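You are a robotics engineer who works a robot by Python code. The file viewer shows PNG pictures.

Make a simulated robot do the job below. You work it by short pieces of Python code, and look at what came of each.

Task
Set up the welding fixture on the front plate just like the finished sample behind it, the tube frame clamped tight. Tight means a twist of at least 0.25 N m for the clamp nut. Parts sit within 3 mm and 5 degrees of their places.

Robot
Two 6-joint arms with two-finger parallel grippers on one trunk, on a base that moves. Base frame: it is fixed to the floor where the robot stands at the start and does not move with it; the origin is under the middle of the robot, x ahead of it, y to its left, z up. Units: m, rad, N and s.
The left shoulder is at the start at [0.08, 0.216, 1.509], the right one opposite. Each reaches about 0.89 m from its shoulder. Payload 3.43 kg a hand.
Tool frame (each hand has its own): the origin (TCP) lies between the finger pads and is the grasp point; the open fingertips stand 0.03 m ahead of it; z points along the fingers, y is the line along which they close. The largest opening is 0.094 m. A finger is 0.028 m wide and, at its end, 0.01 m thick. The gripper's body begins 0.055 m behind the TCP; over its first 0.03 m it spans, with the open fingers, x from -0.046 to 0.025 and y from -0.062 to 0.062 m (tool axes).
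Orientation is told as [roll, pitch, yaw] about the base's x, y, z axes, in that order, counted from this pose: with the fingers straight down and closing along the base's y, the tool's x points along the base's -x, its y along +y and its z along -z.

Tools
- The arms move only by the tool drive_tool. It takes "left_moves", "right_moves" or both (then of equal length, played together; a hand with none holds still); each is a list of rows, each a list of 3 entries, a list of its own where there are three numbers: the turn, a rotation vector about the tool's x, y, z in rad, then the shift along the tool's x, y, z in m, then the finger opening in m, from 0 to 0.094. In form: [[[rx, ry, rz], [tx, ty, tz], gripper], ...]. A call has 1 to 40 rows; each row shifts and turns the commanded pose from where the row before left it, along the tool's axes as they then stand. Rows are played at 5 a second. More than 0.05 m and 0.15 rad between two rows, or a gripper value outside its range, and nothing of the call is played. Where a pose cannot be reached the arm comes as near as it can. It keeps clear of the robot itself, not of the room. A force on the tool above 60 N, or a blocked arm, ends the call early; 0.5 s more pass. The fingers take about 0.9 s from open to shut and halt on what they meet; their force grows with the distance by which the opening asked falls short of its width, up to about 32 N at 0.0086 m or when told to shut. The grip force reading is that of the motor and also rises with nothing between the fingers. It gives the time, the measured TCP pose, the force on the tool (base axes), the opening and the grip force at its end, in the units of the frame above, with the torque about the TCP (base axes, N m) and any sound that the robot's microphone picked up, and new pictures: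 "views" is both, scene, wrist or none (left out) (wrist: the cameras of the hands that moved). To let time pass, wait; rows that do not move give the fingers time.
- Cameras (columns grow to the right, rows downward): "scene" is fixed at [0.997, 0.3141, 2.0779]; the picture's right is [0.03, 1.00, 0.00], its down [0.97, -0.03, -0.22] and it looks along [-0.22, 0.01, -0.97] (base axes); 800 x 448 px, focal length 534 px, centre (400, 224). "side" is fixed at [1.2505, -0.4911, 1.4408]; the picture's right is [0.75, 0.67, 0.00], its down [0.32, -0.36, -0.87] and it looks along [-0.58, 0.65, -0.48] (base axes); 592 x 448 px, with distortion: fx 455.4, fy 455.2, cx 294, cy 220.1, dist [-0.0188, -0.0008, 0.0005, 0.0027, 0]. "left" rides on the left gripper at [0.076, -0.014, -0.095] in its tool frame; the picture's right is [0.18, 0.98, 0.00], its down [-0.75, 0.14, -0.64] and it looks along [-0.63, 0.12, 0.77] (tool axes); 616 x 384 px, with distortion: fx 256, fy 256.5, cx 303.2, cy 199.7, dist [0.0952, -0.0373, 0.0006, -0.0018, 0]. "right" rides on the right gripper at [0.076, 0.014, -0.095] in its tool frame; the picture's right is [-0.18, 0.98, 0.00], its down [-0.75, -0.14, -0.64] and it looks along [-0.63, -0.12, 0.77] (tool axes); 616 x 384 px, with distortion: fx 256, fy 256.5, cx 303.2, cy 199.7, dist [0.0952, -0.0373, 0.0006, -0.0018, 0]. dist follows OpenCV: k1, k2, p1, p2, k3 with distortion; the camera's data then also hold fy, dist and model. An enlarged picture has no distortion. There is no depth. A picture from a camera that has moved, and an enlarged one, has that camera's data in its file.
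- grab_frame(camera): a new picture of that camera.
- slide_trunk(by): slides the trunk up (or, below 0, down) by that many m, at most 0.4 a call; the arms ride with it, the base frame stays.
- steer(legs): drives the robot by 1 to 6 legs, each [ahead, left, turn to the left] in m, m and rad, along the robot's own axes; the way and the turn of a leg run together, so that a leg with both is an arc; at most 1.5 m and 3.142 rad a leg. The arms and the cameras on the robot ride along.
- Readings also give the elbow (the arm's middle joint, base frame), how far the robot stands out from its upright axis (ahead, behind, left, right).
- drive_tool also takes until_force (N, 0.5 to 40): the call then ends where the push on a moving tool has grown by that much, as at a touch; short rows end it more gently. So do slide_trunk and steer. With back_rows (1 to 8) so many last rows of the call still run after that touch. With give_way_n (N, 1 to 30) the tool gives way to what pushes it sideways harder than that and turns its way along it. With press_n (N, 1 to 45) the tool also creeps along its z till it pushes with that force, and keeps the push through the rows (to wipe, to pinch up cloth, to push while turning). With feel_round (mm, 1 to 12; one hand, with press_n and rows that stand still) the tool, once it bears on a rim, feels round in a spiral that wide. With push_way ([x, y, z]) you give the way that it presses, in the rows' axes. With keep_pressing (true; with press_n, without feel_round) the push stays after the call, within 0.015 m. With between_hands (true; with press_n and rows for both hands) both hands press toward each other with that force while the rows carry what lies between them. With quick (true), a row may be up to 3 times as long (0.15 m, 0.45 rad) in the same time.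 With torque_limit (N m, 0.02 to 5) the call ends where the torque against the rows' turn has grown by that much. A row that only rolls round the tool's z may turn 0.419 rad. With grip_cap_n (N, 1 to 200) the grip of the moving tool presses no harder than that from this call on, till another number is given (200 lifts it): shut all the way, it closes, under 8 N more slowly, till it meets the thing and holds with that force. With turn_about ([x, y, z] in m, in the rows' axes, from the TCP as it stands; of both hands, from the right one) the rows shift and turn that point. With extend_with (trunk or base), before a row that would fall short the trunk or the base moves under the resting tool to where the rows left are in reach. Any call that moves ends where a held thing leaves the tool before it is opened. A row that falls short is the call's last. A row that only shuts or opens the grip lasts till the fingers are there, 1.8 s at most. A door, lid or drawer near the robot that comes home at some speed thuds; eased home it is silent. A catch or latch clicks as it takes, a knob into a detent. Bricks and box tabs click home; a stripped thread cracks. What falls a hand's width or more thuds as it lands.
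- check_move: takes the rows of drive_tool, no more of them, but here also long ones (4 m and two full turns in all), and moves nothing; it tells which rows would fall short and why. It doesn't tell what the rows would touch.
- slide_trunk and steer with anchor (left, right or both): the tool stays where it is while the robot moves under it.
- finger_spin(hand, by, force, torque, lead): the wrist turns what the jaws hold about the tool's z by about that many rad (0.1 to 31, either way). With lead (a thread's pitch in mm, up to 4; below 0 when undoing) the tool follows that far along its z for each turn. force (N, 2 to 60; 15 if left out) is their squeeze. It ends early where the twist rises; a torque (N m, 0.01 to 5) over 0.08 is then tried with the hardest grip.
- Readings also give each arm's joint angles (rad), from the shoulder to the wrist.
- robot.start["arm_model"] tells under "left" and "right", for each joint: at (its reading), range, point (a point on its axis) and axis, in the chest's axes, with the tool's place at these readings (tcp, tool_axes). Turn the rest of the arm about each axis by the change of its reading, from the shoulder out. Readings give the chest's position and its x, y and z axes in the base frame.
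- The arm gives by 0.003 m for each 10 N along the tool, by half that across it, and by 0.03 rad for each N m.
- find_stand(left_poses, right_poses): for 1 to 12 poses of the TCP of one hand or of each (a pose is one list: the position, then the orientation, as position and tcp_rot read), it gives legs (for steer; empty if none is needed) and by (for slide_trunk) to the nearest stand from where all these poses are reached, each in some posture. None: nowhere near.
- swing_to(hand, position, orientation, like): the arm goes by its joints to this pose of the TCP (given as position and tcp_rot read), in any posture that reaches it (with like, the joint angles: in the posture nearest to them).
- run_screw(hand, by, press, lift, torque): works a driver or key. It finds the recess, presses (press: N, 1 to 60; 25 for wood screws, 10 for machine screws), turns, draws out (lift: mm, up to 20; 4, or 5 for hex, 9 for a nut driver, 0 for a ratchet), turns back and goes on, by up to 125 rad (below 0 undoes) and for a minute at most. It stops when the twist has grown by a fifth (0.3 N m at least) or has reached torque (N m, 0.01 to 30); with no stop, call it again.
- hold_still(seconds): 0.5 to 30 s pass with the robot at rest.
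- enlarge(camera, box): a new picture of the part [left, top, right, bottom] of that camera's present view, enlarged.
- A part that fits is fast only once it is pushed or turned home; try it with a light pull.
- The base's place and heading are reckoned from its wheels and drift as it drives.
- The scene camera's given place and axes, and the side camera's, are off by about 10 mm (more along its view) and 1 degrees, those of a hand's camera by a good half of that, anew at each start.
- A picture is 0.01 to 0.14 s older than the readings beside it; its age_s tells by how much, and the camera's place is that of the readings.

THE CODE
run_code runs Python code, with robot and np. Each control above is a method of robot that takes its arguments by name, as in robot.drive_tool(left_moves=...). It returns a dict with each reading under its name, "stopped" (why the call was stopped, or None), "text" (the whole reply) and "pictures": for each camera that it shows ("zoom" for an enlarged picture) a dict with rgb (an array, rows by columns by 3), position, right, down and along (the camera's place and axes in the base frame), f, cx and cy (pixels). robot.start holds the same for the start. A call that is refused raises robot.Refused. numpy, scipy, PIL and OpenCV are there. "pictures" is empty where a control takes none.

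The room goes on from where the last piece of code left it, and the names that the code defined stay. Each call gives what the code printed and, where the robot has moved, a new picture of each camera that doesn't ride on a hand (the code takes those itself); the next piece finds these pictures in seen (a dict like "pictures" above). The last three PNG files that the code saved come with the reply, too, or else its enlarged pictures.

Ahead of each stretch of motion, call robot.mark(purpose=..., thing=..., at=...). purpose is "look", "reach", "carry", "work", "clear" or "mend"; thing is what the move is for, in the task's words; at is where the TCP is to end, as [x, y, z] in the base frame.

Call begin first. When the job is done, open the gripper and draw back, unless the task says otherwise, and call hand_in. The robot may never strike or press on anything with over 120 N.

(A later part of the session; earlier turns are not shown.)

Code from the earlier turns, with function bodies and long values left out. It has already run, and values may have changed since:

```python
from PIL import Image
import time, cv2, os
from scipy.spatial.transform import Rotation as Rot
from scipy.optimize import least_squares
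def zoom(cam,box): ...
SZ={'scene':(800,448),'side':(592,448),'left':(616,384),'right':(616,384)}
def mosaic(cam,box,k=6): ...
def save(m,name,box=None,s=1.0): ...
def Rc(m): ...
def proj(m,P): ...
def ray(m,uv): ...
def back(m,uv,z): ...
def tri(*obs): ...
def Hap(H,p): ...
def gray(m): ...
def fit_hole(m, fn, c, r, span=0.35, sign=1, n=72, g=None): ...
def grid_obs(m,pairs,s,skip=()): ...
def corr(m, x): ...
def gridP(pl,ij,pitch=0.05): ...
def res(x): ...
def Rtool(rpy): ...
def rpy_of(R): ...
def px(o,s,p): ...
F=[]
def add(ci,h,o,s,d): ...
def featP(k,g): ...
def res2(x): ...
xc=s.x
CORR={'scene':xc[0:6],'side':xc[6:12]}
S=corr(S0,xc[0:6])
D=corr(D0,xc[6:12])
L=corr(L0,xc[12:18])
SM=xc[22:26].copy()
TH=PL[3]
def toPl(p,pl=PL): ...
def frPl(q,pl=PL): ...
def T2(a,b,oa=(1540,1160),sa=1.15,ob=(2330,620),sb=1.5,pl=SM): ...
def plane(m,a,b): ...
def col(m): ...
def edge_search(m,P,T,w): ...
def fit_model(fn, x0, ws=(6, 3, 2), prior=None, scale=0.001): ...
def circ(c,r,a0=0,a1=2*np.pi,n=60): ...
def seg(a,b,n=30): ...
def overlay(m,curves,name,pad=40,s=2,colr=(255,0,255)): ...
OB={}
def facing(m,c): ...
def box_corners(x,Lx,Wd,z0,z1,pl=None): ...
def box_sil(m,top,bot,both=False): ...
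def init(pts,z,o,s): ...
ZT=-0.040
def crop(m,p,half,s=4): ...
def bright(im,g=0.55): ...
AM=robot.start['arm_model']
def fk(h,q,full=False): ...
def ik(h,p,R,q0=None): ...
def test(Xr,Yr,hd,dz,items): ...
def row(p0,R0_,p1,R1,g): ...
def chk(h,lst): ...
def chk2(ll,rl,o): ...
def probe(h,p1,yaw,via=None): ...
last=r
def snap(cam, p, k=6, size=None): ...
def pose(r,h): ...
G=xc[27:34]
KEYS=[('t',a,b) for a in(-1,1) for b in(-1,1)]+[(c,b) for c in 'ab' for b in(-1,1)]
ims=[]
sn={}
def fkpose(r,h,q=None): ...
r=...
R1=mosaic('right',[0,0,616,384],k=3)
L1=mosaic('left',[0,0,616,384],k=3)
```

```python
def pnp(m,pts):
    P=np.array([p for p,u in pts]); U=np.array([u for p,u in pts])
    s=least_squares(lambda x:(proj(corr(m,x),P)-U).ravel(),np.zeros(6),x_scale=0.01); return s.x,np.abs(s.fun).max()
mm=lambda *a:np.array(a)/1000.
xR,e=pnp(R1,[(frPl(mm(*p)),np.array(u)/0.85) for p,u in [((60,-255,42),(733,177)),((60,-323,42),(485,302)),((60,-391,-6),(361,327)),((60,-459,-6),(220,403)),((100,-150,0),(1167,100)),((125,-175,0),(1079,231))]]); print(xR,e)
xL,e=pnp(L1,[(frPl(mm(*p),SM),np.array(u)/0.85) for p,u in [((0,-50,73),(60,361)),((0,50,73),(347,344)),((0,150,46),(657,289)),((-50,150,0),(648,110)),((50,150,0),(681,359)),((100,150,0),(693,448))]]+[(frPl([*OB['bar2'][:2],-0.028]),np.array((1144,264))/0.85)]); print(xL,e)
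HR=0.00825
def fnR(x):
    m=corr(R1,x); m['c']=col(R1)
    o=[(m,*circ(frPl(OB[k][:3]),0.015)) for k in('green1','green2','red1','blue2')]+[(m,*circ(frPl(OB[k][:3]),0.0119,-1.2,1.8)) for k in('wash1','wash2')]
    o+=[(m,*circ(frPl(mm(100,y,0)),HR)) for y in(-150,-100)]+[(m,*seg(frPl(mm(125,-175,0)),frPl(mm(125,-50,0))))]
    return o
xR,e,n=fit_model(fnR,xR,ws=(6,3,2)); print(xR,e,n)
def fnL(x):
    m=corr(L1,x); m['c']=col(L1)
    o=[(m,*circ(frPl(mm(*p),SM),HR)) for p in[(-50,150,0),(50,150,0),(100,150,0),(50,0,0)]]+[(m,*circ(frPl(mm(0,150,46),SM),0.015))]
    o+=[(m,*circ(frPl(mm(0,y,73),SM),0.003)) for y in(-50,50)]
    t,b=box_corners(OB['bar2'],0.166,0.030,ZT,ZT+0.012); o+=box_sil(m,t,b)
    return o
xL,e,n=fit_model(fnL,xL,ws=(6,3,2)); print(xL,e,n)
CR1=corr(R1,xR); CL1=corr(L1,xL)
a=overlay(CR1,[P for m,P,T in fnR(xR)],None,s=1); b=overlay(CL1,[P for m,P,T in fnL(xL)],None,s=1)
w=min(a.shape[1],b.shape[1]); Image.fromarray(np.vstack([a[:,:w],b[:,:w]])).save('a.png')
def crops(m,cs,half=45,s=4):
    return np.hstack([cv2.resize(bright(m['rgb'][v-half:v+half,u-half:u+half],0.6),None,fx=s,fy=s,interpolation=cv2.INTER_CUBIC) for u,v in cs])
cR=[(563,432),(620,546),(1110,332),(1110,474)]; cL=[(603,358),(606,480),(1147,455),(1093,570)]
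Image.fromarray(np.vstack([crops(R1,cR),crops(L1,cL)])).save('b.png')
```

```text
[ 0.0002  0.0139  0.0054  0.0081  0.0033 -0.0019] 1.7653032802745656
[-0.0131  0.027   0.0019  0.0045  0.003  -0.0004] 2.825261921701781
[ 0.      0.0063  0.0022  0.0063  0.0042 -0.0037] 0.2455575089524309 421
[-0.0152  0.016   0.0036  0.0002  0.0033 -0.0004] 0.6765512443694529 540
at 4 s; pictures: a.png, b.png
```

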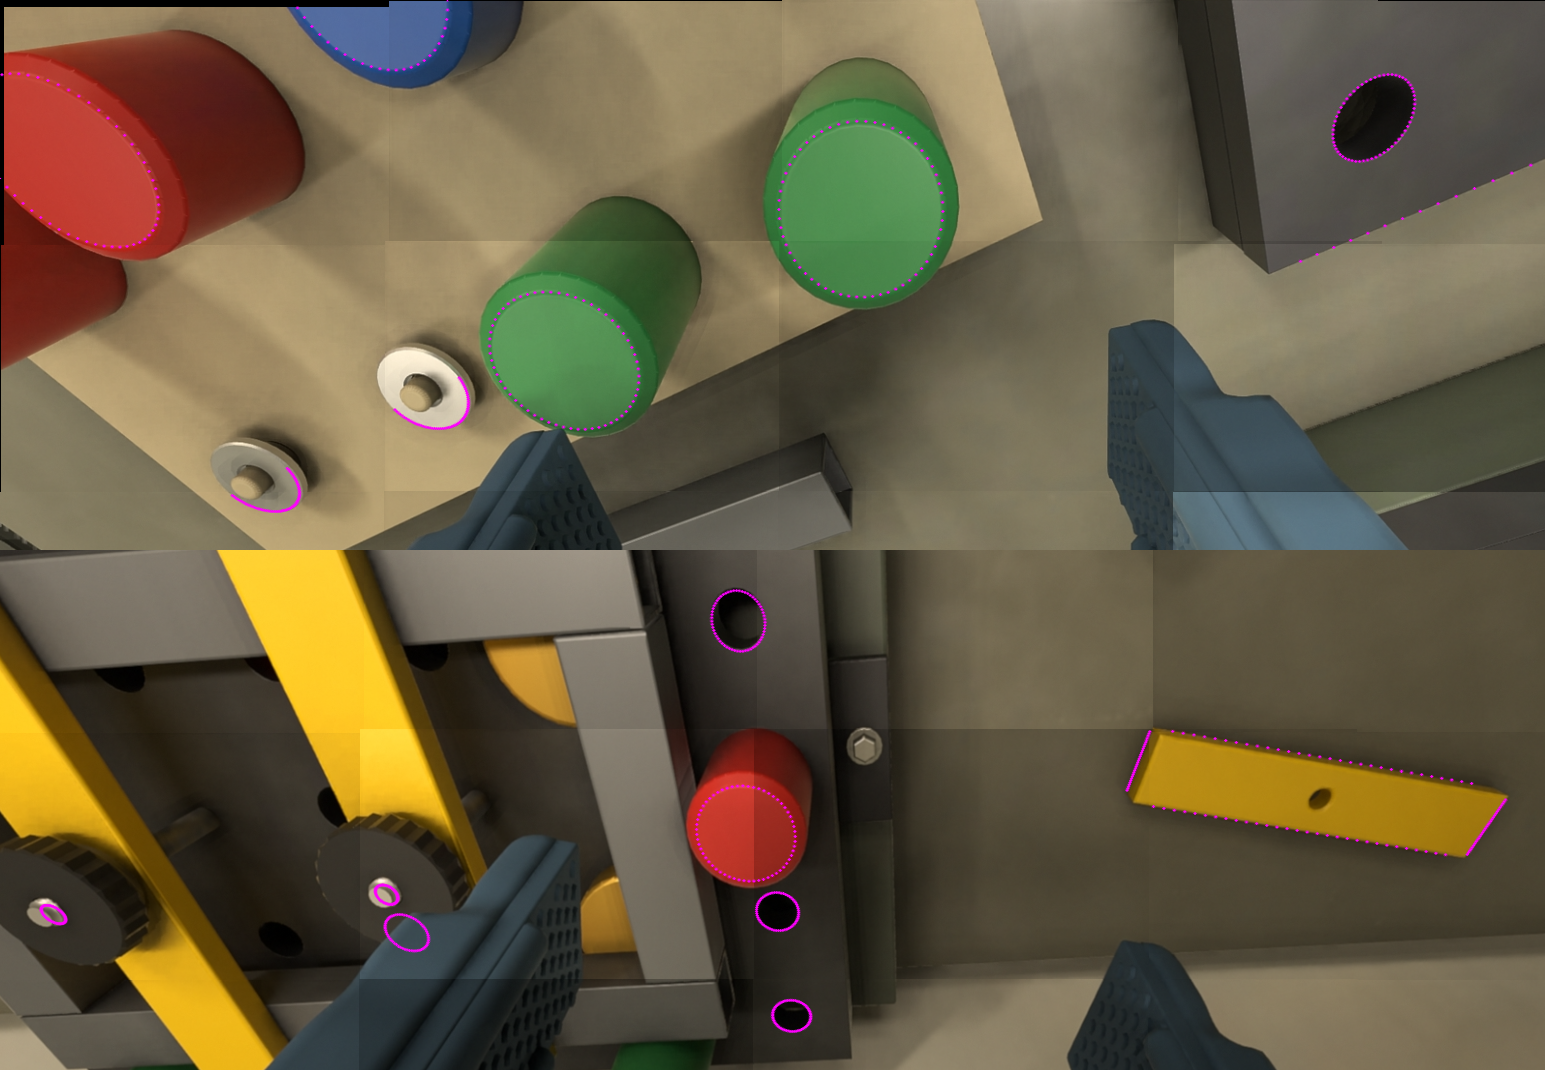

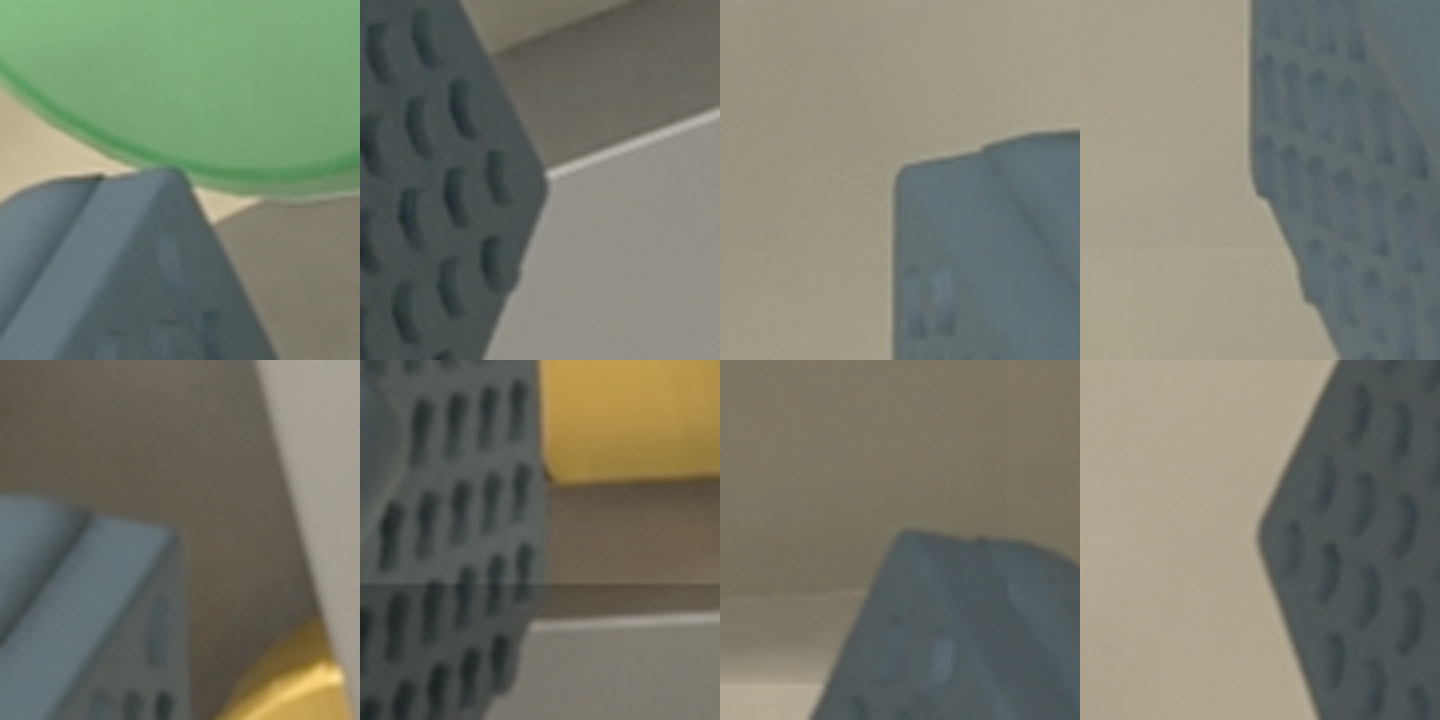

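```python
def fnL(x):
    m=corr(L1,x[:6]); m['c']=col(L1)
    o=[(m,*circ(frPl(mm(*p),SM),HR)) for p in[(-50,150,0),(50,150,0),(100,150,0),(50,-50,0)] if p[1]>0]+[(m,*circ(frPl(mm(0,150,46),SM),0.015))]
    o+=[(m,*circ(frPl(mm(0,y,0)+[0,0,x[6]],SM),0.003)) for y in(-50,50)]+[(m,*circ(frPl(mm(100,100,60),SM),0.015,-0.9,1.5))]
    t,b=box_corners(OB['bar2'],0.166,0.030,ZT,ZT+0.012); o+=box_sil(m,t,b)
    return o
xL,e=pnp(L1,[(frPl(mm(*p),SM),np.array(u)/0.85) for p,u in [((0,-50,74),(60,361)),((0,50,74),(347,344)),((0,150,46),(657,289)),((-50,150,0),(648,110)),((50,150,0),(681,359)),((100,150,0),(693,448))]]+[(frPl([*OB['bar2'][:2],-0.028]),np.array((1144,264))/0.85)]); print(xL,e)
xL,e,n=fit_model(fnL,[*xL,0.074],ws=(4,3,2,2)); print(xL,e,n); CL1=corr(L1,xL[:6])
overlay(CL1,[P for m,P,T in fnL(xL)],'a.png',s=1)
A0=np.array(robot.start['chest axes']).T
def startpose(h): return np.array(robot.start['chest position'])+A0@np.array(AM[h]['tcp']),A0@np.array(AM[h]['tool_axes']).T
def orth(R): U,_,V=np.linalg.svd(R); return U@V
A1=np.array(last['chest axes']).T; C1=np.array(last['chest position'])
def nowpose(h): return C1+A1@np.array(AM[h]['tcp']),A1@np.array(AM[h]['tool_axes']).T
CEN=np.array([0.66,0.27,0.9])
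def applyT(t,p,R):
    Rz=Rot.from_euler('z',t[3]).as_matrix(); return CEN+Rz@(p-CEN)+t[:3],Rz@R
F2=[]
for h,cam,o,d in [('right','side',(0,0),{('t',-1,1):(708,598),('t',1,1):(848,663),('a',-1):(566,386),('b',-1):(648,335)}),
  ('left','side',(0,0),{('t',-1,1):(532,661),('t',1,1):(671,691),('a',-1):(686,309),('b',-1):(720,291)}),
  ('right','scene',(300,200),{('a',-1):(195,384),('b',1):(575,355),('a',1):(686,348)})]:
    for k,u in d.items(): F2.append((h,sn[h,cam],k,px((0,0),2,np.array(u)+o)))
FH={'right':(R1,{('t',-1,-1):(563,428.75),('t',1,-1):(622.2,547.5),('t',-1,1):(1109,329.25),('t',1,1):(1107.75,473.5)},[(190,771),(376,751),(894,695),(1139,669)]),
    'left':(L1,{('t',-1,-1):(602.75,355),('t',1,-1):(608.2,481),('t',-1,1):(1147.5,452.25),('t',1,1):(1092.25,569.75)},[(277,705),(521,731),(1040,785),(1228,804)])}
HE0={'left':(np.array([0.076,-0.014,-0.095]),Rot.from_rotvec([-0.5818,-0.4815,1.3256]).as_matrix()),'right':(np.array([0.076,0.014,-0.095]),Rot.from_rotvec([-0.5049,-0.6072,1.6758]).as_matrix())}
def he(h,x): return HE0[h][0]+x[3:6],Rot.from_rotvec(x[:3]).as_matrix()@HE0[h][1]
def camat(m,p,R):
    o=dict(m); o['position']=p; o['right'],o['down'],o['along']=R.T; return o
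def res3(x,verbose=False):
    T0,T1,g=x[0:4],x[4:8],x[8:15]; hx={'left':x[15:21],'right':x[21:27]}; dev=x[27:51].reshape(4,6); r=[]; lab=[]
    ps={}
    for i,(t,h) in enumerate([(0,'left'),(0,'right'),(1,'left'),(1,'right')]):
        p,R=applyT(T1,*nowpose(h)) if t else applyT(T0,*startpose(h))
        ps[t,h]=(p+dev[i,:3],Rot.from_rotvec(dev[i,3:]).as_matrix()@orth(R)); r+=[dev[i,:3]/0.0003,dev[i,3:]/0.001]; lab+=['devp','devr']
    for ci,h,k,uv in F: p,R=ps[0,h]; r.append(proj((S,D)[ci],p+R@featP(k,g))-uv); lab.append(('F',ci,h,k))
    for h,m,k,uv in F2: p,R=ps[1,h]; r.append(proj(m,p+R@featP(k,g))-uv); lab.append(('F2',h,m['cam'],k))
    for h,(m,d,sc) in FH.items():
        c=camat(m,*he(h,hx[h]))
        for k,u in d.items(): r.append((proj(c,featP(k,g))-np.array(u)+0.375)/1.0); lab.append(('H',h,k))
        for k,u in zip([('a',-1),('b',-1),('b',1),('a',1)],sc): r.append((proj(c,featP(k,g)*[-1,1,1])-np.array(u)/0.85)/4); lab.append(('H',h,k))
    for t,h,m,sp,sr in[(0,'left',L,0.0001,0.0004),(1,'left',CL1,0.0005,0.002),(1,'right',CR1,0.0002,0.001)]:
        p,R=ps[t,h]; hp,hR=he(h,hx[h]); r.append((p+R@hp-m['position'])/sp); r.append(Rot.from_matrix(R@hR@Rc(m).T).as_rotvec()/sr); lab+=[('camp',t,h),('camr',t,h)]
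    r.append([(g[2]-0.03)/0.0002]); lab.append('g')
    if verbose:
        for l,v in zip(lab,r): print(l,np.round(v,1))
    return np.concatenate(r)
s=least_squares(res3,np.r_[np.zeros(8),G,np.zeros(36)],x_scale=1e-3,loss='soft_l1',f_scale=1.5); x3=s.x
res3(x3,True); print('T0',x3[:4],'T1',x3[4:8],'g',x3[8:15],'HE',x3[15:27].reshape(2,6))
```

```text
[-0.0154  0.0282  0.0016  0.0046  0.0036  0.0004] 2.2375513163608503
[-0.0103  0.0165  0.0065  0.0011  0.0018 -0.0024  0.0743] 0.43333951534831394 540
devp [-0.2  0.3 -0.2]
devr [-0.1 -0.  -0.2]
devp [ 0.2 -0.3  0.2]
devr [ 0.   0.1 -0.2]
devp [-0.1 -0.3 -0.2]
devr [ 0.1  1.  -0.1]
devp [0.1 0.3 0.2]
devr [-0.2  0.7 -0.1]
('F', 1, 'left', ('t', -1, 1)) [ 0.1 -0.9]
('F', 1, 'left', ('t', 1, 1)) [-0.1 -0.4]
('F', 1, 'left', ('t', 1, -1)) [-0.5  0.5]
('F', 1, 'left', ('a', -1)) [-0.5  0.2]
('F', 1, 'left', ('b', -1)) [-0.5  0.3]
('F', 1, 'right', ('t', -1, 1)) [-0.8 -1. ]
('F', 1, 'right', ('t', 1, 1)) [0.1 0.2]
('F', 1, 'right', ('t', 1, -1)) [0.5 0.1]
('F', 1, 'right', ('a', -1)) [ 0.1 -0. ]
('F', 1, 'right', ('b', -1)) [-0.1  0.2]
('F', 1, 'right', ('a', 1)) [-0.5  0.1]
('F', 0, 'left', ('t', 1, -1)) [0.6 0.6]
('F', 0, 'left', ('t', 1, 1)) [-0.1  1. ]
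('F', 0, 'left', ('a', -1)) [-0.2 -0.1]
('F', 0, 'left', ('b', -1)) [ 0.  -0.4]
('F', 0, 'left', ('b', 1)) [-0.1 -0.3]
('F', 0, 'left', ('a', 1)) [-0.3 -0.5]
('F', 0, 'right', ('t', 1, -1)) [-0.1  0.9]
('F', 0, 'right', ('t', 1, 1)) [-0.3  0.3]
('F', 0, 'right', ('a', -1)) [ 0.3 -0.7]
('F', 0, 'right', ('b', 1)) [0.3 0.2]
('F', 0, 'right', ('a', 1)) [ 0.7 -0.2]
('F2', 'right', 'side', ('t', -1, 1)) [-0.1  1.2]
('F2', 'right', 'side', ('t', 1, 1)) [0.8 0.3]
('F2', 'right', 'side', ('a', -1)) [ 0.5 -0.4]
('F2', 'right', 'side', ('b', -1)) [-0.  -0.8]
('F2', 'left', 'side', ('t', -1, 1)) [-0.1  0.2]
('F2', 'left', 'side', ('t', 1, 1)) [0.5 0.1]
('F2', 'left', 'side', ('a', -1)) [ 0.1 -0.1]
('F2', 'left', 'side', ('b', -1)) [-0.  -1.3]
('F2', 'right', 'scene', ('a', -1)) [-1.1  1. ]
('F2', 'right', 'scene', ('b', 1)) [-0.5  0.3]
('F2', 'right', 'scene', ('a', 1)) [-0.6 -0.6]
('H', 'right', ('t', -1, -1)) [0.  0.3]
('H', 'right', ('t', 1, -1)) [-0.1  0.2]
('H', 'right', ('t', -1, 1)) [0.6 1.4]
('H', 'right', ('t', 1, 1)) [ 0.6 -3.1]
('H', 'right', ('a', -1)) [-0.7 -0.5]
('H', 'right', ('b', -1)) [-0.6 -0.5]
('H', 'right', ('b', 1)) [-0.1 -0.5]
('H', 'right', ('a', 1)) [ 0.1 -0.6]
('H', 'left', ('t', -1, -1)) [0.7 0.5]
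('H', 'left', ('t', 1, -1)) [-0.8 10.5]
('H', 'left', ('t', -1, 1)) [ 0.  -0.2]
('H', 'left', ('t', 1, 1)) [-0.2 -1.6]
('H', 'left', ('a', -1)) [ 0.4 -0.2]
('H', 'left', ('b', -1)) [ 0.1 -0.3]
('H', 'left', ('b', 1)) [ 0.1 -0.1]
('H', 'left', ('a', 1)) [-0.1  0.1]
('camp', 0, 'left') [0.4 0.2 0.1]
('camr', 0, 'left') [-0.1  0.   0.2]
('camp', 1, 'left') [-0.1  0.  -1.5]
('camr', 1, 'left') [-0.1 -1.3  0.3]
('camp', 1, 'right') [-1.4  0.7 -0.6]
('camr', 1, 'right') [0.6 0.2 0.3]
g [-0.]
T0 [ 0.0002 -0.0001 -0.0009  0.0019] T1 [-0.0014 -0.0009 -0.0011  0.0059] g [ 0.0136  0.0478  0.03   -0.024   0.0394  0.0216 -0.0641] HE [[ 0.0102  0.0137 -0.0026 -0.0033  0.0004  0.0035]
 [-0.0021  0.0042  0.0045 -0.0069  0.0041  0.0024]]
at 4 s; pictures: a.png
```

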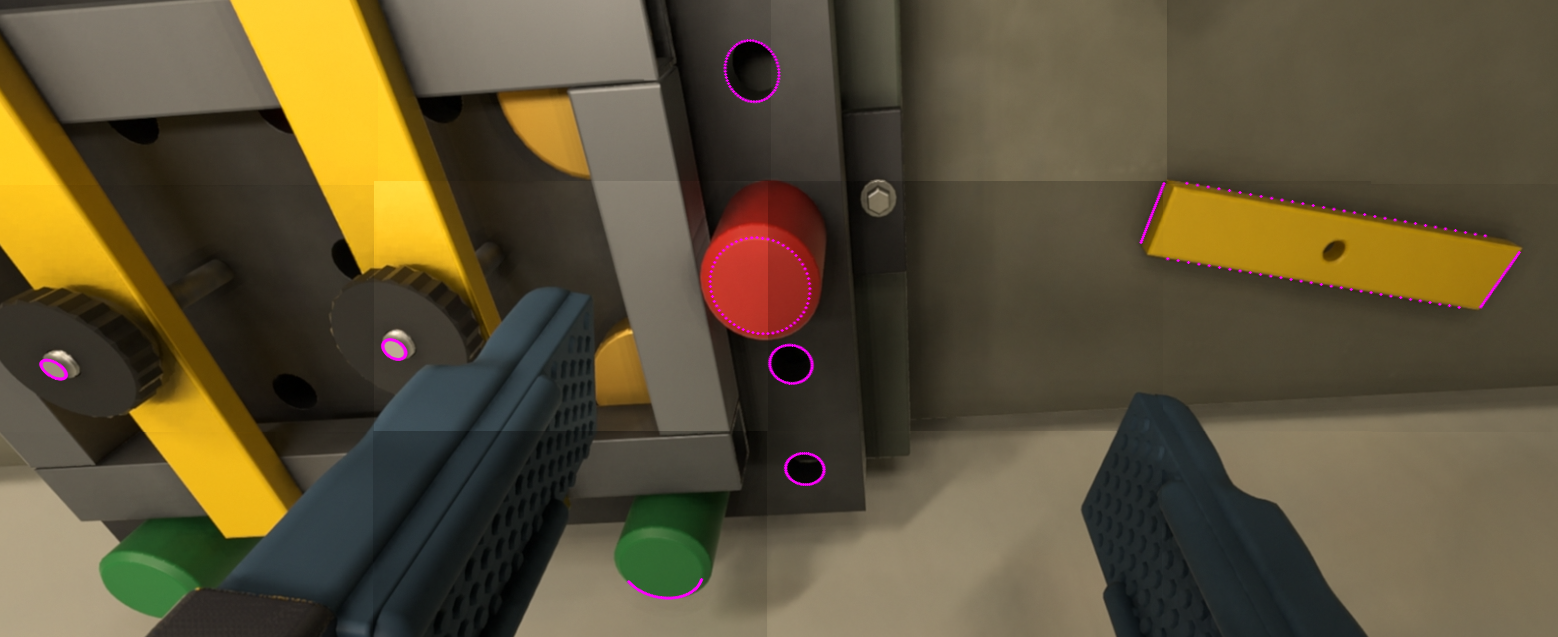

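```python
T1=x3[4:8].copy(); G=x3[8:15].copy(); HE={'left':he('left',x3[15:21]),'right':he('right',x3[21:27])}
RPL=Rot.from_euler('z',TH).as_matrix()
def w2p(p,R): return toPl(p),RPL.T@R
def p2w(p,R): return frPl(p),RPL@R
def hp(r,h): p,R=applyT(T1,*fkpose(r,h)); return w2p(p,orth(R))
def hread(r,h): return w2p(*applyT(T1,*pose(r,h)))
def tobase(q):
    return (CEN+Rot.from_euler('z',-T1[3]).as_matrix()@(frPl(q)-CEN-T1[:3])).round(4).tolist()
def Ry(yaw,tiltX=0): # yaw in degrees; tiltX: top of the hand leans toward the robot
    return Rot.from_euler('y',-np.radians(tiltX)).as_matrix()@Rtool([0,0,np.radians(yaw)])
def W(X,Y,Z,yaw,g=None,tilt=0,**k):
    R=Ry(yaw,tilt); return dict(p=mm(X,Y,Z)-R[:,2]*0.03,R=R,g=None if g is None else g/1000,**k)
def tipof(p,R): return (p+R[:,2]*0.03)*1000
def show(p,R): return f'tip {np.round(tipof(p,R),2)} rpy {np.round(np.degrees(rpy_of(R)),2)}'
CMD={h:list(w2p(*applyT(T1,*[a if i==0 else orth(a) for i,a in enumerate(nowpose(h))])))+[0.094] for h in('left','right')}
def plan(h,wps,v=0.22,w=0.68,acc=0.5,n=None,start=None):
    p0,R0_,g0=CMD[h] if start is None else start
    P=[p0];Rs=[R0_];Gs=[g0];Vs=[v];Bl=[0]
    for q in wps:
        P.append(q['p']);Rs.append(q['R']);Gs.append(Gs[-1] if q['g'] is None else q['g']);Vs.append(q.get('v',v));Bl.append(q.get('b',0.03))
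    P=np.array(P); rv=[np.zeros(3)]
    for a,b in zip(Rs[:-1],Rs[1:]): rv.append(Rot.from_matrix(b@a.T).as_rotvec())
    Ls=np.maximum(np.linalg.norm(np.diff(P,axis=0),axis=1),1e-5); m=len(Ls)
    # dense path parameter u in [0,m]
    us=np.concatenate([np.linspace(i,i+1,200,endpoint=False) for i in range(m)]+[[m]])
    def lin(u): i=min(int(u),m-1); return P[i]+(P[i+1]-P[i])*(u-i)
    def posat(u):
        for k in range(1,m):
            d0=min(Bl[k]/Ls[k-1],0.5 if k>1 else 0.8); d1=min(Bl[k]/Ls[k],0.5 if k<m-1 else 0.8)
            if Bl[k]>0 and k-d0<=u<=k+d1:
                t=0.5*(u-(k-d0))/d0 if u<k else 0.5+0.5*(u-k)/d1
                return (1-t)**2*lin(k-d0)+2*t*(1-t)*P[k]+t*t*lin(k+d1)
        return lin(u)
    pos=np.array([posat(u) for u in us]); idx=np.minimum(us[:-1].astype(int),m-1)
    dp=np.linalg.norm(np.diff(pos,axis=0),axis=1); dth=np.array([np.linalg.norm(rv[i+1])/200 for i in idx])
    ds=np.maximum(np.maximum(dp,dth*v/w),1e-7); vl=np.array([Vs[i+1] for i in idx]); vv=np.r_[0,np.minimum(vl[:-1],vl[1:]),0]
    for i in range(1,len(vv)): vv[i]=min(vv[i],np.sqrt(vv[i-1]**2+2*acc*ds[i-1]))
    for i in range(len(vv)-2,-1,-1): vv[i]=min(vv[i],np.sqrt(vv[i+1]**2+2*acc*ds[i]))
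    t=np.r_[0,np.cumsum(2*ds/(vv[:-1]+vv[1:]))]; N=max(1,int(np.ceil(t[-1]/0.2-1e-6)))
    if n is not None: N=max(N,n)
    out=[]
    for u in np.interp(np.linspace(0,t[-1],N+1)[1:],t,us):
        i=min(int(u),m-1); f=u-i
        out.append((posat(u),Rot.from_rotvec(rv[i+1]*f).as_matrix()@Rs[i],Gs[i]+(Gs[i+1]-Gs[i])*min(1,f*1.5) if Gs[i+1]<Gs[i] else Gs[i+1]))
    return out
def torows(h,poses):
    p,R,_=CMD[h]; rows=[]
    for p1,R1_,g in poses: rows.append(row(p,R,p1,R1_,np.clip(g,0,0.094))); p,R=p1,R1_
    return rows
LOG=[]
def status(r,hs):
    for h in hs:
        p,R=hp(r,h); print(f' {h}: fk {show(p,R)} | fk-cmd {np.round((p-CMD[h][0])*1000,2)} read-fk {np.round((hread(r,h)[0]-p)*1000,1)} F {np.round(RPL.T@np.array(r[h+"_force"]),1)} T {np.round(RPL.T@np.array(r[h+"_wrist_torque"]),2)} w {r[h+"_width"]*1000:.1f} gf {r[h+"_grasp_force"]}')
    extra=[l for l in r['text'].split('\n') if not l.startswith(('left_','right_','clock','trunk travel','robot x','stands out','chest'))]
    print(' t',r['clock'],'stopped:',r['stopped'],'trunk',r['trunk travel left (down, up)'],extra)
def play(check=False,**kw):
    global last
    paths={h:kw.pop(h) for h in('left','right') if h in kw}
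    n=max(len(v) for v in paths.values())
    for h in paths: paths[h]=list(paths[h])+[paths[h][-1]]*(n-len(paths[h]))
    mv={h+'_moves':torows(h,v) for h,v in paths.items()}
    if check: t=robot.check_move(**mv)['text']; print(n,'rows:',t); return 'every row is in reach' in t
    r=robot.drive_tool(**mv,**kw); last=r; LOG.append(r)
    for h,v in paths.items(): CMD[h]=list(v[-1])
    status(r,paths)
    return r
def resync(h): p,R=hp(last,h); CMD[h][0]=p; CMD[h][1]=R
def grip(h,g,**kw): return play(**{h:[(CMD[h][0],CMD[h][1],g/1000)]},**kw)
def mark(purpose,thing,X,Y,Z): robot.mark(purpose=purpose,thing=thing,at=tobase(mm(X,Y,Z+30)))
for h in CMD: print(h,show(*CMD[h][:2]),show(*hp(last,h)))
pr=plan('right',[W(-80,-255,62,-90,59,b=0.035),W(-80,-255,8,-90)])
pl_=plan('left',[W(197.6,564.9,60,0.4,45,b=0.04),W(197.6,564.9,10,0.4)])
pr=plan('right',[W(-80,-255,62,-90,59,b=0.035),W(-80,-255,8,-90)],n=len(pl_))
for q in pr: print(show(*q[:2]),q[2])
play(check=True,left=pl_,right=pr)
```

```text
left tip [314.14 181.8  197.89] rpy [  0.03  -0.05 -14.45] tip [313.93 181.51 197.55] rpy [  0.03  -0.05 -14.46]
right tip [  87.85 -271.92   70.59] rpy [  0.02  -0.05 -14.45] tip [  87.82 -272.1    70.59] rpy [  0.02  -0.04 -14.45]
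tip [  83.91 -271.52   70.39] rpy [  0.02  -0.05 -16.22] 0.09276961306837936
tip [  72.15 -270.34   69.78] rpy [  0.02  -0.04 -21.51] 0.08909029074560082
tip [  55.03 -268.61   68.91] rpy [  0.02  -0.04 -29.22] 0.08373496091097442
tip [  37.74 -266.87   68.02] rpy [  0.02  -0.03 -37.  ] 0.07832767927917372
tip [  20.45 -265.13   67.14] rpy [  0.02  -0.02 -44.78] 0.07292039764737303
tip [   3.17 -263.39   66.25] rpy [  0.02  -0.02 -52.56] 0.06751311601557233
tip [ -14.12 -261.64   65.37] rpy [  0.02  -0.01 -60.35] 0.06210583438377164
tip [ -31.41 -259.9    64.49] rpy [  0.01  -0.01 -68.13] 0.059
tip [ -48.61 -258.17   63.52] rpy [  0.01  -0.01 -75.91] 0.059
tip [ -62.88 -256.73   59.76] rpy [  0.    -0.   -83.69] 0.059
tip [ -75.83 -255.42   47.27] rpy [  0.   0. -90.] 0.059
tip [ -80.   -255.     17.97] rpy [  0.   0. -90.] 0.059
tip [ -80. -255.    8.] rpy [  0.   0. -90.] 0.059
13 rows: every row is in reach
at 4 s; pictures: scene, side
```

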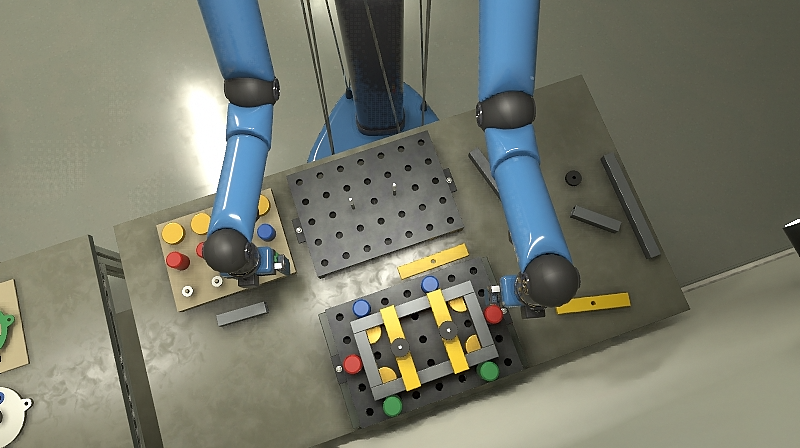

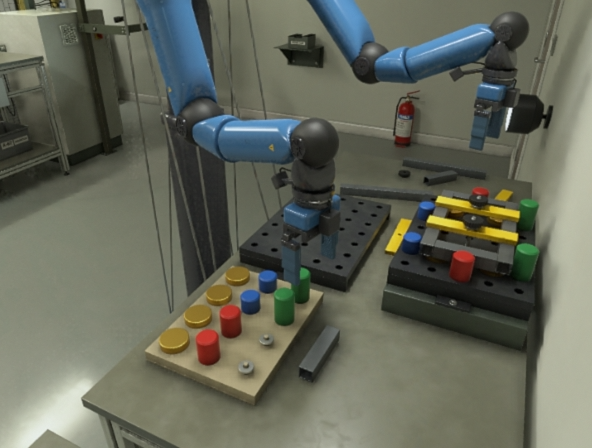

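```python
pl_=plan('left',[W(197.6,564.9,60,0.4,45,b=0.04),W(197.6,564.9,10,0.4)])
pr=plan('right',[W(-80,-255,62,-90,59,b=0.03),W(-80,-255,22,-90)],n=len(pl_))
mark('reach','first gold rest pad',-80,-255,-16)
r=play(left=pl_,right=pr)
def hcam(h,box=None,r=None,k=None):
    # undistorted hand picture, placed by joint model and calibrated mount (world frame)
    z=dict(zoom(h,box or [0,0,616,300])); z['cx']-=0.5; z['cy']-=0.5
    p,R=p2w(*hp(r or last,h)); hp_,hR=HE[h]
    z=camat(z,p+R@hp_,R@hR); z['cam']=h; return z
def handfrom(m,h):
    hp_,hR=HE[h]; R=Rc(m)@hR.T; return w2p(m['position']-R@hp_,R)
z=hcam('right',[100,0,516,260])
cur=[circ(frPl(mm(-80,y,-4)),0.0235)[0] for y in(-255,-323)]+[circ(frPl(OB[k][:3]),0.015)[0] for k in('blue1','blue2')]
overlay(z,cur,'a.png',pad=200,s=2)
z=hcam('left',[100,0,516,260]); t,b=box_corners(OB['tubeB'],0.26,0.025,ZT,ZT+0.025)
im=cv2.resize(z['rgb'],None,fx=2,fy=2)
for i in range(4):
    for u in (proj(z,seg(t[i],t[(i+1)%4],60)[0])+0.5)*2: cv2.circle(im,(int(u[0]),int(u[1])),1,(255,0,255),-1)
Image.fromarray(im).save('b.png')
```

```text
left: fk tip [197.73 565.23   8.6 ] rpy [-0.11 -0.06  0.45] | fk-cmd [ 0.1   0.39 -1.4 ] read-fk [0.2 0.9 2.2] F [-0.2  1.  -0.4] T [-0.   -0.04  0.  ] w 44.6 gf 0.1
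 right: fk tip [ -78.1  -255.42   20.  ] rpy [ -0.07  -0.11 -90.03] | fk-cmd [ 1.94 -0.37 -2.  ] read-fk [0.2 0.7 1.1] F [ 1.1 -0.5  0.1] T [0.01 0.03 0.04] w 58.9 gf 0.1
 t 6.9 stopped: None trunk [-0.84, 0.0] ["left joints allow a turn about the tool's z of: [2.443, -3.491]", "right joints allow a turn about the tool's z of: [1.92, -4.014]"]
at 7 s; pictures: scene, side, a.png, b.png
```

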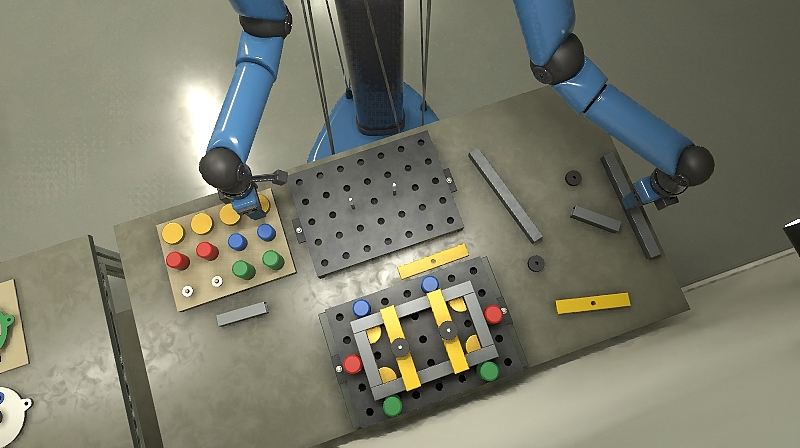

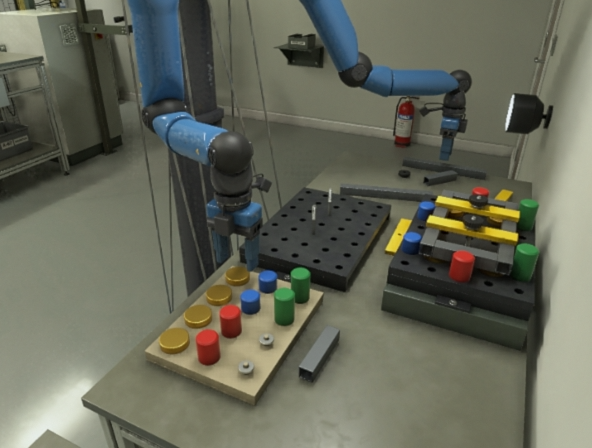

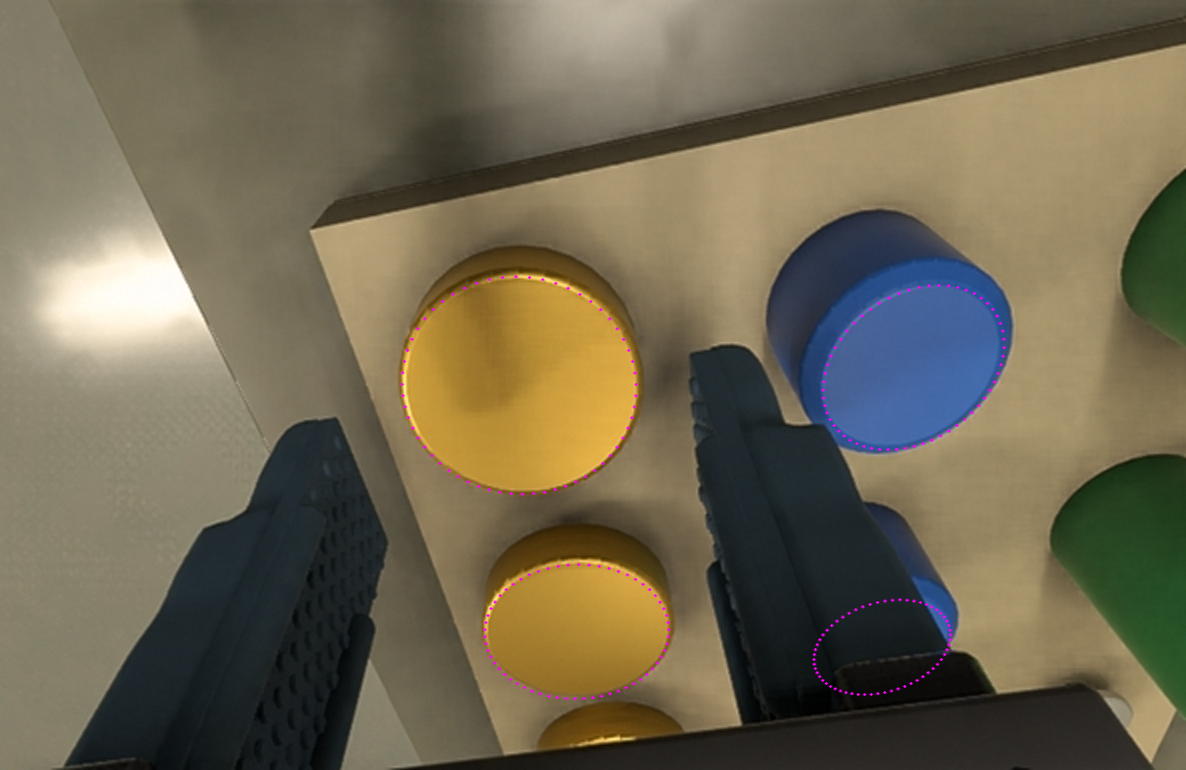

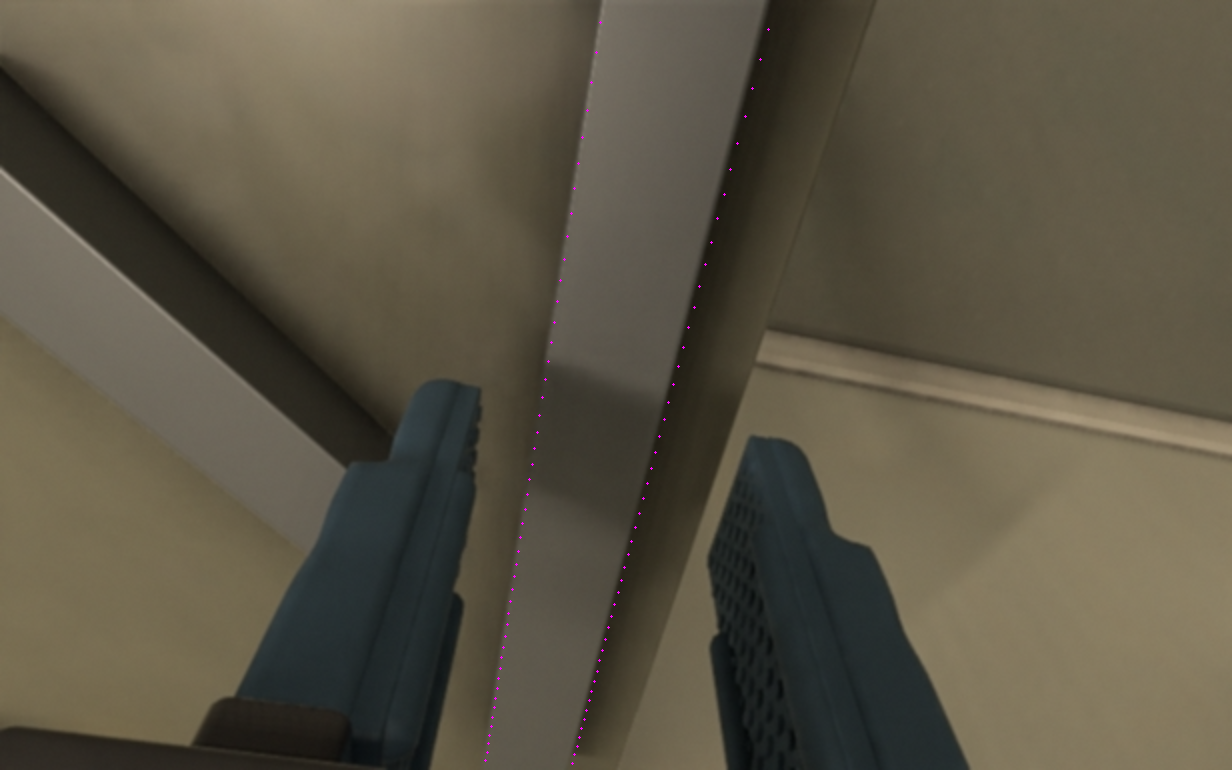

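```python
resync('right')
r=play(right=plan('right',[W(-80,-255,5,-90,b=0.008),W(-80,-255,-15.5,-90)],v=0.08))
r=grip('right',39)
z=snap('side',frPl(mm(-80,-255,10))); save(z,'a.png',s=1.5)
z=hcam('right',[200,60,420,200]); save(z,'b.png',s=1.5)
```

```text
right: fk tip [ -80.38 -255.49  -15.12] rpy [ -0.07  -0.1  -89.96] | fk-cmd [-0.34 -0.43  0.38] read-fk [-0.5  0.6  0.5] F [0.1 0.3 0.2] T [ 0.01 -0.01 -0.02] w 58.9 gf 0.0
 t 7.9 stopped: None trunk [-0.84, 0.0] ["right joints allow a turn about the tool's z of: [1.92, -4.014]"]
 right: fk tip [ -79.76 -255.61  -15.12] rpy [  0.02  -0.16 -90.07] | fk-cmd [ 0.23 -0.52  0.38] read-fk [-0.8  0.8  0.6] F [ 1.3 -1.  -0.1] T [-0.01  0.06  0.01] w 49.4 gf 31.8
 t 8.7 stopped: None trunk [-0.84, 0.0] ["right joints allow a turn about the tool's z of: [1.92, -4.014]"]
at 9 s; pictures: scene, side, a.png, b.png
```

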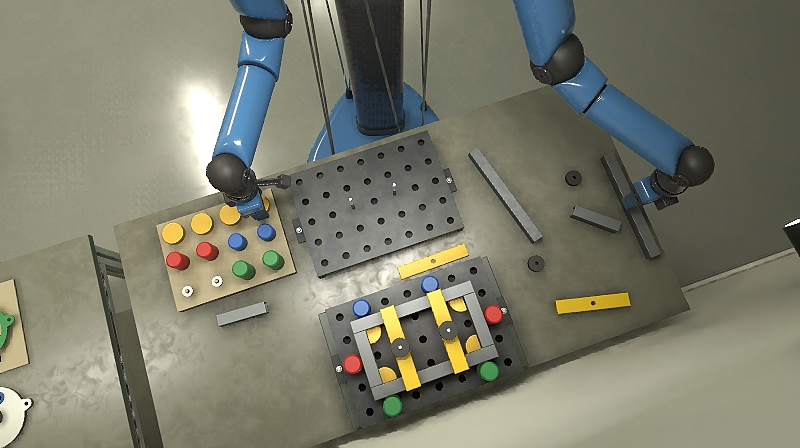

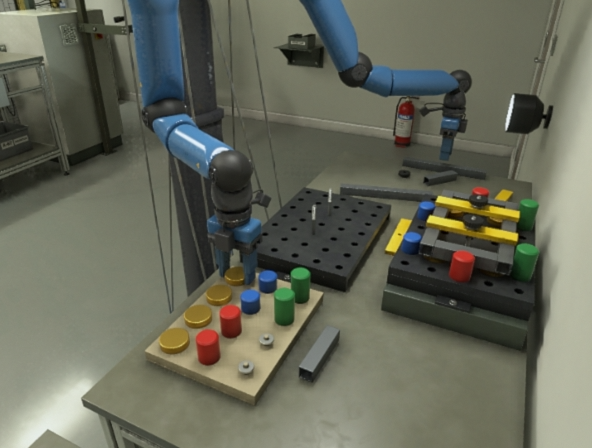

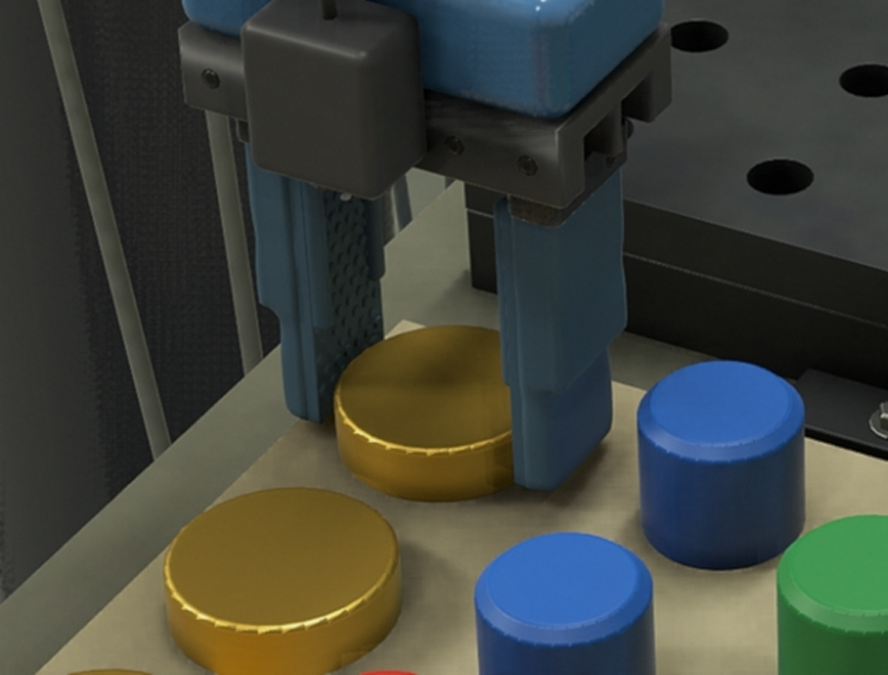

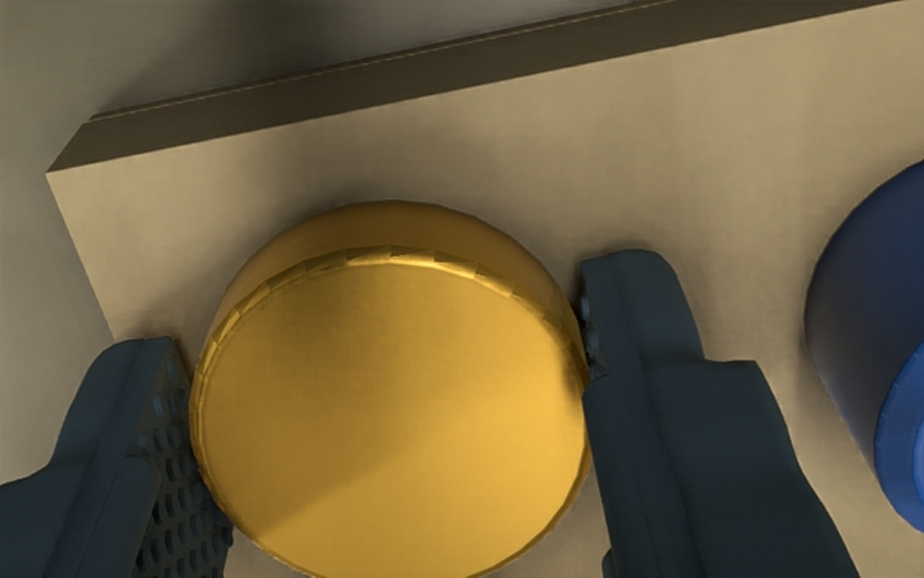

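```python
# obstacle model in plate frame, mm
OBS={}
def cyl(n,X,Y,r,z0,z1): OBS[n]=('c',X,Y,r,z0,z1)
def bx(n,X,Y,a,l,w,z0,z1): OBS[n]=('b',X,Y,np.radians(a),l,w,z0,z1)
bx('table',155,0,0,620,1200,-70,-40); bx('plate',0,0,0,250,350,-40,0); bx('tray',-10,-357,0,210,275,-40,-18)
bx('sample',330,0,0,250,390,-40,50.3); bx('sframe',330,0,0,166,262,50,125); bx('wall',520,0,0,100,3000,-100,2000); cyl('lamp',400,790,80,40,200)
for X,Y,hh in[(-100,-100,32),(-100,50,32),(0,150,46),(0,-150,46),(100,100,60),(100,-100,60)]: cyl(f's{X}_{Y}',330+X,Y,18.4,50,50.3+hh)
cyl('stud1',0,-50,4,0,74.3); cyl('stud2',0,50,4,0,74.3)
TRAY={'gold1':(-80,-255),'gold2':(-80,-323),'gold3':(-80,-391),'gold4':(-80,-459),'blue1':(-10,-255),'blue2':(-10,-323),'red1':(-10,-391),'red2':(-10,-459),'green1':(60,-255),'green2':(60,-323),'wash1':(60,-391),'wash2':(60,-459)}
HT={'gold':14,'blue':32,'red':46,'green':60,'wash':12}; RD={'gold':25,'blue':18.4,'red':18.4,'green':18.4,'wash':12}
for k,(X,Y) in TRAY.items(): cyl(k,X,Y,RD[k[:-1]],-18,-18+HT[k[:-1]])
cyl('peg1',60,-391,4,-18,2); cyl('peg2',60,-459,4,-18,2)
DIM={'tubeA':(260,25,25),'tubeB':(260,25,25),'shortL':(109,25,25),'shortR':(109,25,25),'bar1':(166,30,12),'bar2':(166,30,12)}
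for k,(l,w_,hh) in DIM.items(): bx(k,OB[k][0]*1000,OB[k][1]*1000,np.degrees(OB[k][2]),l,w_,-40,-40+hh)
for k in('nutA','nutB'): cyl(k,OB[k][0]*1000,OB[k][1]*1000,19,-40,-25)
def sdf(o,P):
    if o[0]=='c': d=np.stack([np.hypot(P[:,0]-o[1],P[:,1]-o[2])-o[3],np.abs(P[:,2]-(o[4]+o[5])/2)-(o[5]-o[4])/2],1)
    else:
        c,s_=np.cos(o[3]),np.sin(o[3]); x=P[:,0]-o[1]; y=P[:,1]-o[2]
        d=np.stack([np.abs(c*x+s_*y)-o[4]/2,np.abs(-s_*x+c*y)-o[5]/2,np.abs(P[:,2]-(o[6]+o[7])/2)-(o[7]-o[6])/2],1)
    return np.linalg.norm(np.maximum(d,0),axis=1)+np.minimum(d.max(1),0)
def boxpts(x0,x1,y0,y1,z0,z1,st=4):
    ax=[np.linspace(a,b,max(2,int(abs(b-a)/st)+2)) for a,b in((x0,x1),(y0,y1),(z0,z1))]
    g=np.stack(np.meshgrid(*ax,indexing='ij'),-1); m=np.ones(g.shape[:3],bool); m[1:-1,1:-1,1:-1]=False
    return g[m]
def cylpts(r,z0,z1,st=4):
    a=np.linspace(0,2*np.pi,max(8,int(2*np.pi*r/st)),endpoint=False); zs=np.linspace(z0,z1,max(2,int(abs(z1-z0)/st)+2))
    return np.array([[r*np.cos(t),r*np.sin(t),z] for t in a for z in zs]+[[rr*np.cos(t),rr*np.sin(t),z] for t in a for z in(z0,z1) for rr in np.arange(0,r,st)])
BODY=np.vstack([boxpts(-25,25,-49,49,-105,-55,6),boxpts(-46,-24,-18,18,-100,-56,6),boxpts(55,100,-35,35,-125,-75,8),cylpts(48,-250,-105,14)])
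def handpts(g):
    f=np.vstack([boxpts(-14,14,g/2,g/2+11,0,30),boxpts(-15,15,g/2,g/2+15,-55,0)]); return np.vstack([f,f*[1,-1,1],BODY])
HELD={'left':None,'right':None}
def hold(h,name,pts_plate):
    p,R=hp(last,h); HELD[h]=(pts_plate-p*1000)@R; OBS.pop(name,None)
def clear(h,poses,skip=(),top=5,start=None):
    seq=[tuple(start or CMD[h])]+list(poses); best={}
    wid=last[h+'_width']*1000
    for i,(a,b) in enumerate(zip(seq[:-1],seq[1:])):
        rv=Rot.from_matrix(b[1]@a[1].T).as_rotvec()
        for f in(0.2,0.4,0.6,0.8,1.0):
            p=(a[0]+(b[0]-a[0])*f)*1000; R=Rot.from_rotvec(rv*f).as_matrix()@a[1]
            sets=[('hand',handpts(wid if HELD[h] is not None else b[2]*1000))]+([('held',HELD[h])] if HELD[h] is not None else [])
            for nm,Q in sets:
                P=p+Q@R.T
                for k,o in OBS.items():
                    if (nm,k) in skip or k in skip: continue
                    if o[0]=='c' and np.hypot(o[1]-p[0],o[2]-p[1])>260: continue
                    d=sdf(o,P).min()
                    if d<best.get((nm,k),(1e9,))[0]: best[nm,k]=(round(float(d),1),i+1)
    print(' clear:',sorted([(v[0],k[0],k[1],f'row{v[1]}') for k,v in best.items()])[:top])
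    return min(v[0] for v in best.values())
SH=22
def pinpts(k,X,Y,z0): return np.vstack([cylpts(RD[k[:-1]],z0,z0+HT[k[:-1]]),cylpts(8,z0-SH,z0)])+[X,Y,0]
hold('right','gold1',pinpts('gold1',-80,-255,-18))
resync('right'); x,y,_=tipof(*CMD['right'][:2])
pr=plan('right',[W(x,y,10,-90,v=0.07,b=0),W(x,y,48,-90,b=0.03),W(-50,-100,48,-90,b=0.016),W(-50,-100,30,-90)])
clear('right',pr,skip=[('held','tray'),('held','table')]); 
if play(check=True,right=pr):
    mark('carry','first gold rest pad',-50,-100,3)
    r=play(right=pr)
z=snap('side',frPl(mm(-50,-100,30))); save(z,'a.png',s=1.5)
z=hcam('right',[100,0,516,260]); save(z,'b.png',s=2)
```

```text
clear: [(4.4, 'hand', 'tray', 'row1'), (5.1, 'held', 'plate', 'row9'), (11.9, 'hand', 'blue1', 'row1'), (18.0, 'held', 'gold2', 'row1'), (26.4, 'hand', 'table', 'row1')]
9 rows: every row is in reach
 right: fk tip [ -51.49 -100.04   36.29] rpy [  0.22   0.17 -89.93] | fk-cmd [-1.6  -0.13  6.29] read-fk [-1.   0.4  1.5] F [0.3 0.7 0.6] T [-0.02 -0.   -0.01] w 38.9 gf 0.0
 t 11.2 stopped: stopped in row 9 (right hand): the held thing left the tool; the commanded pose is now the measured one trunk [-0.84, 0.0] ["right joints allow a turn about the tool's z of: [1.396, -4.538]", 'stopped in row 9 (right hand): the held thing left the tool; the commanded pose is now the measured one']
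at 11 s; pictures: scene, side, a.png, b.png
```

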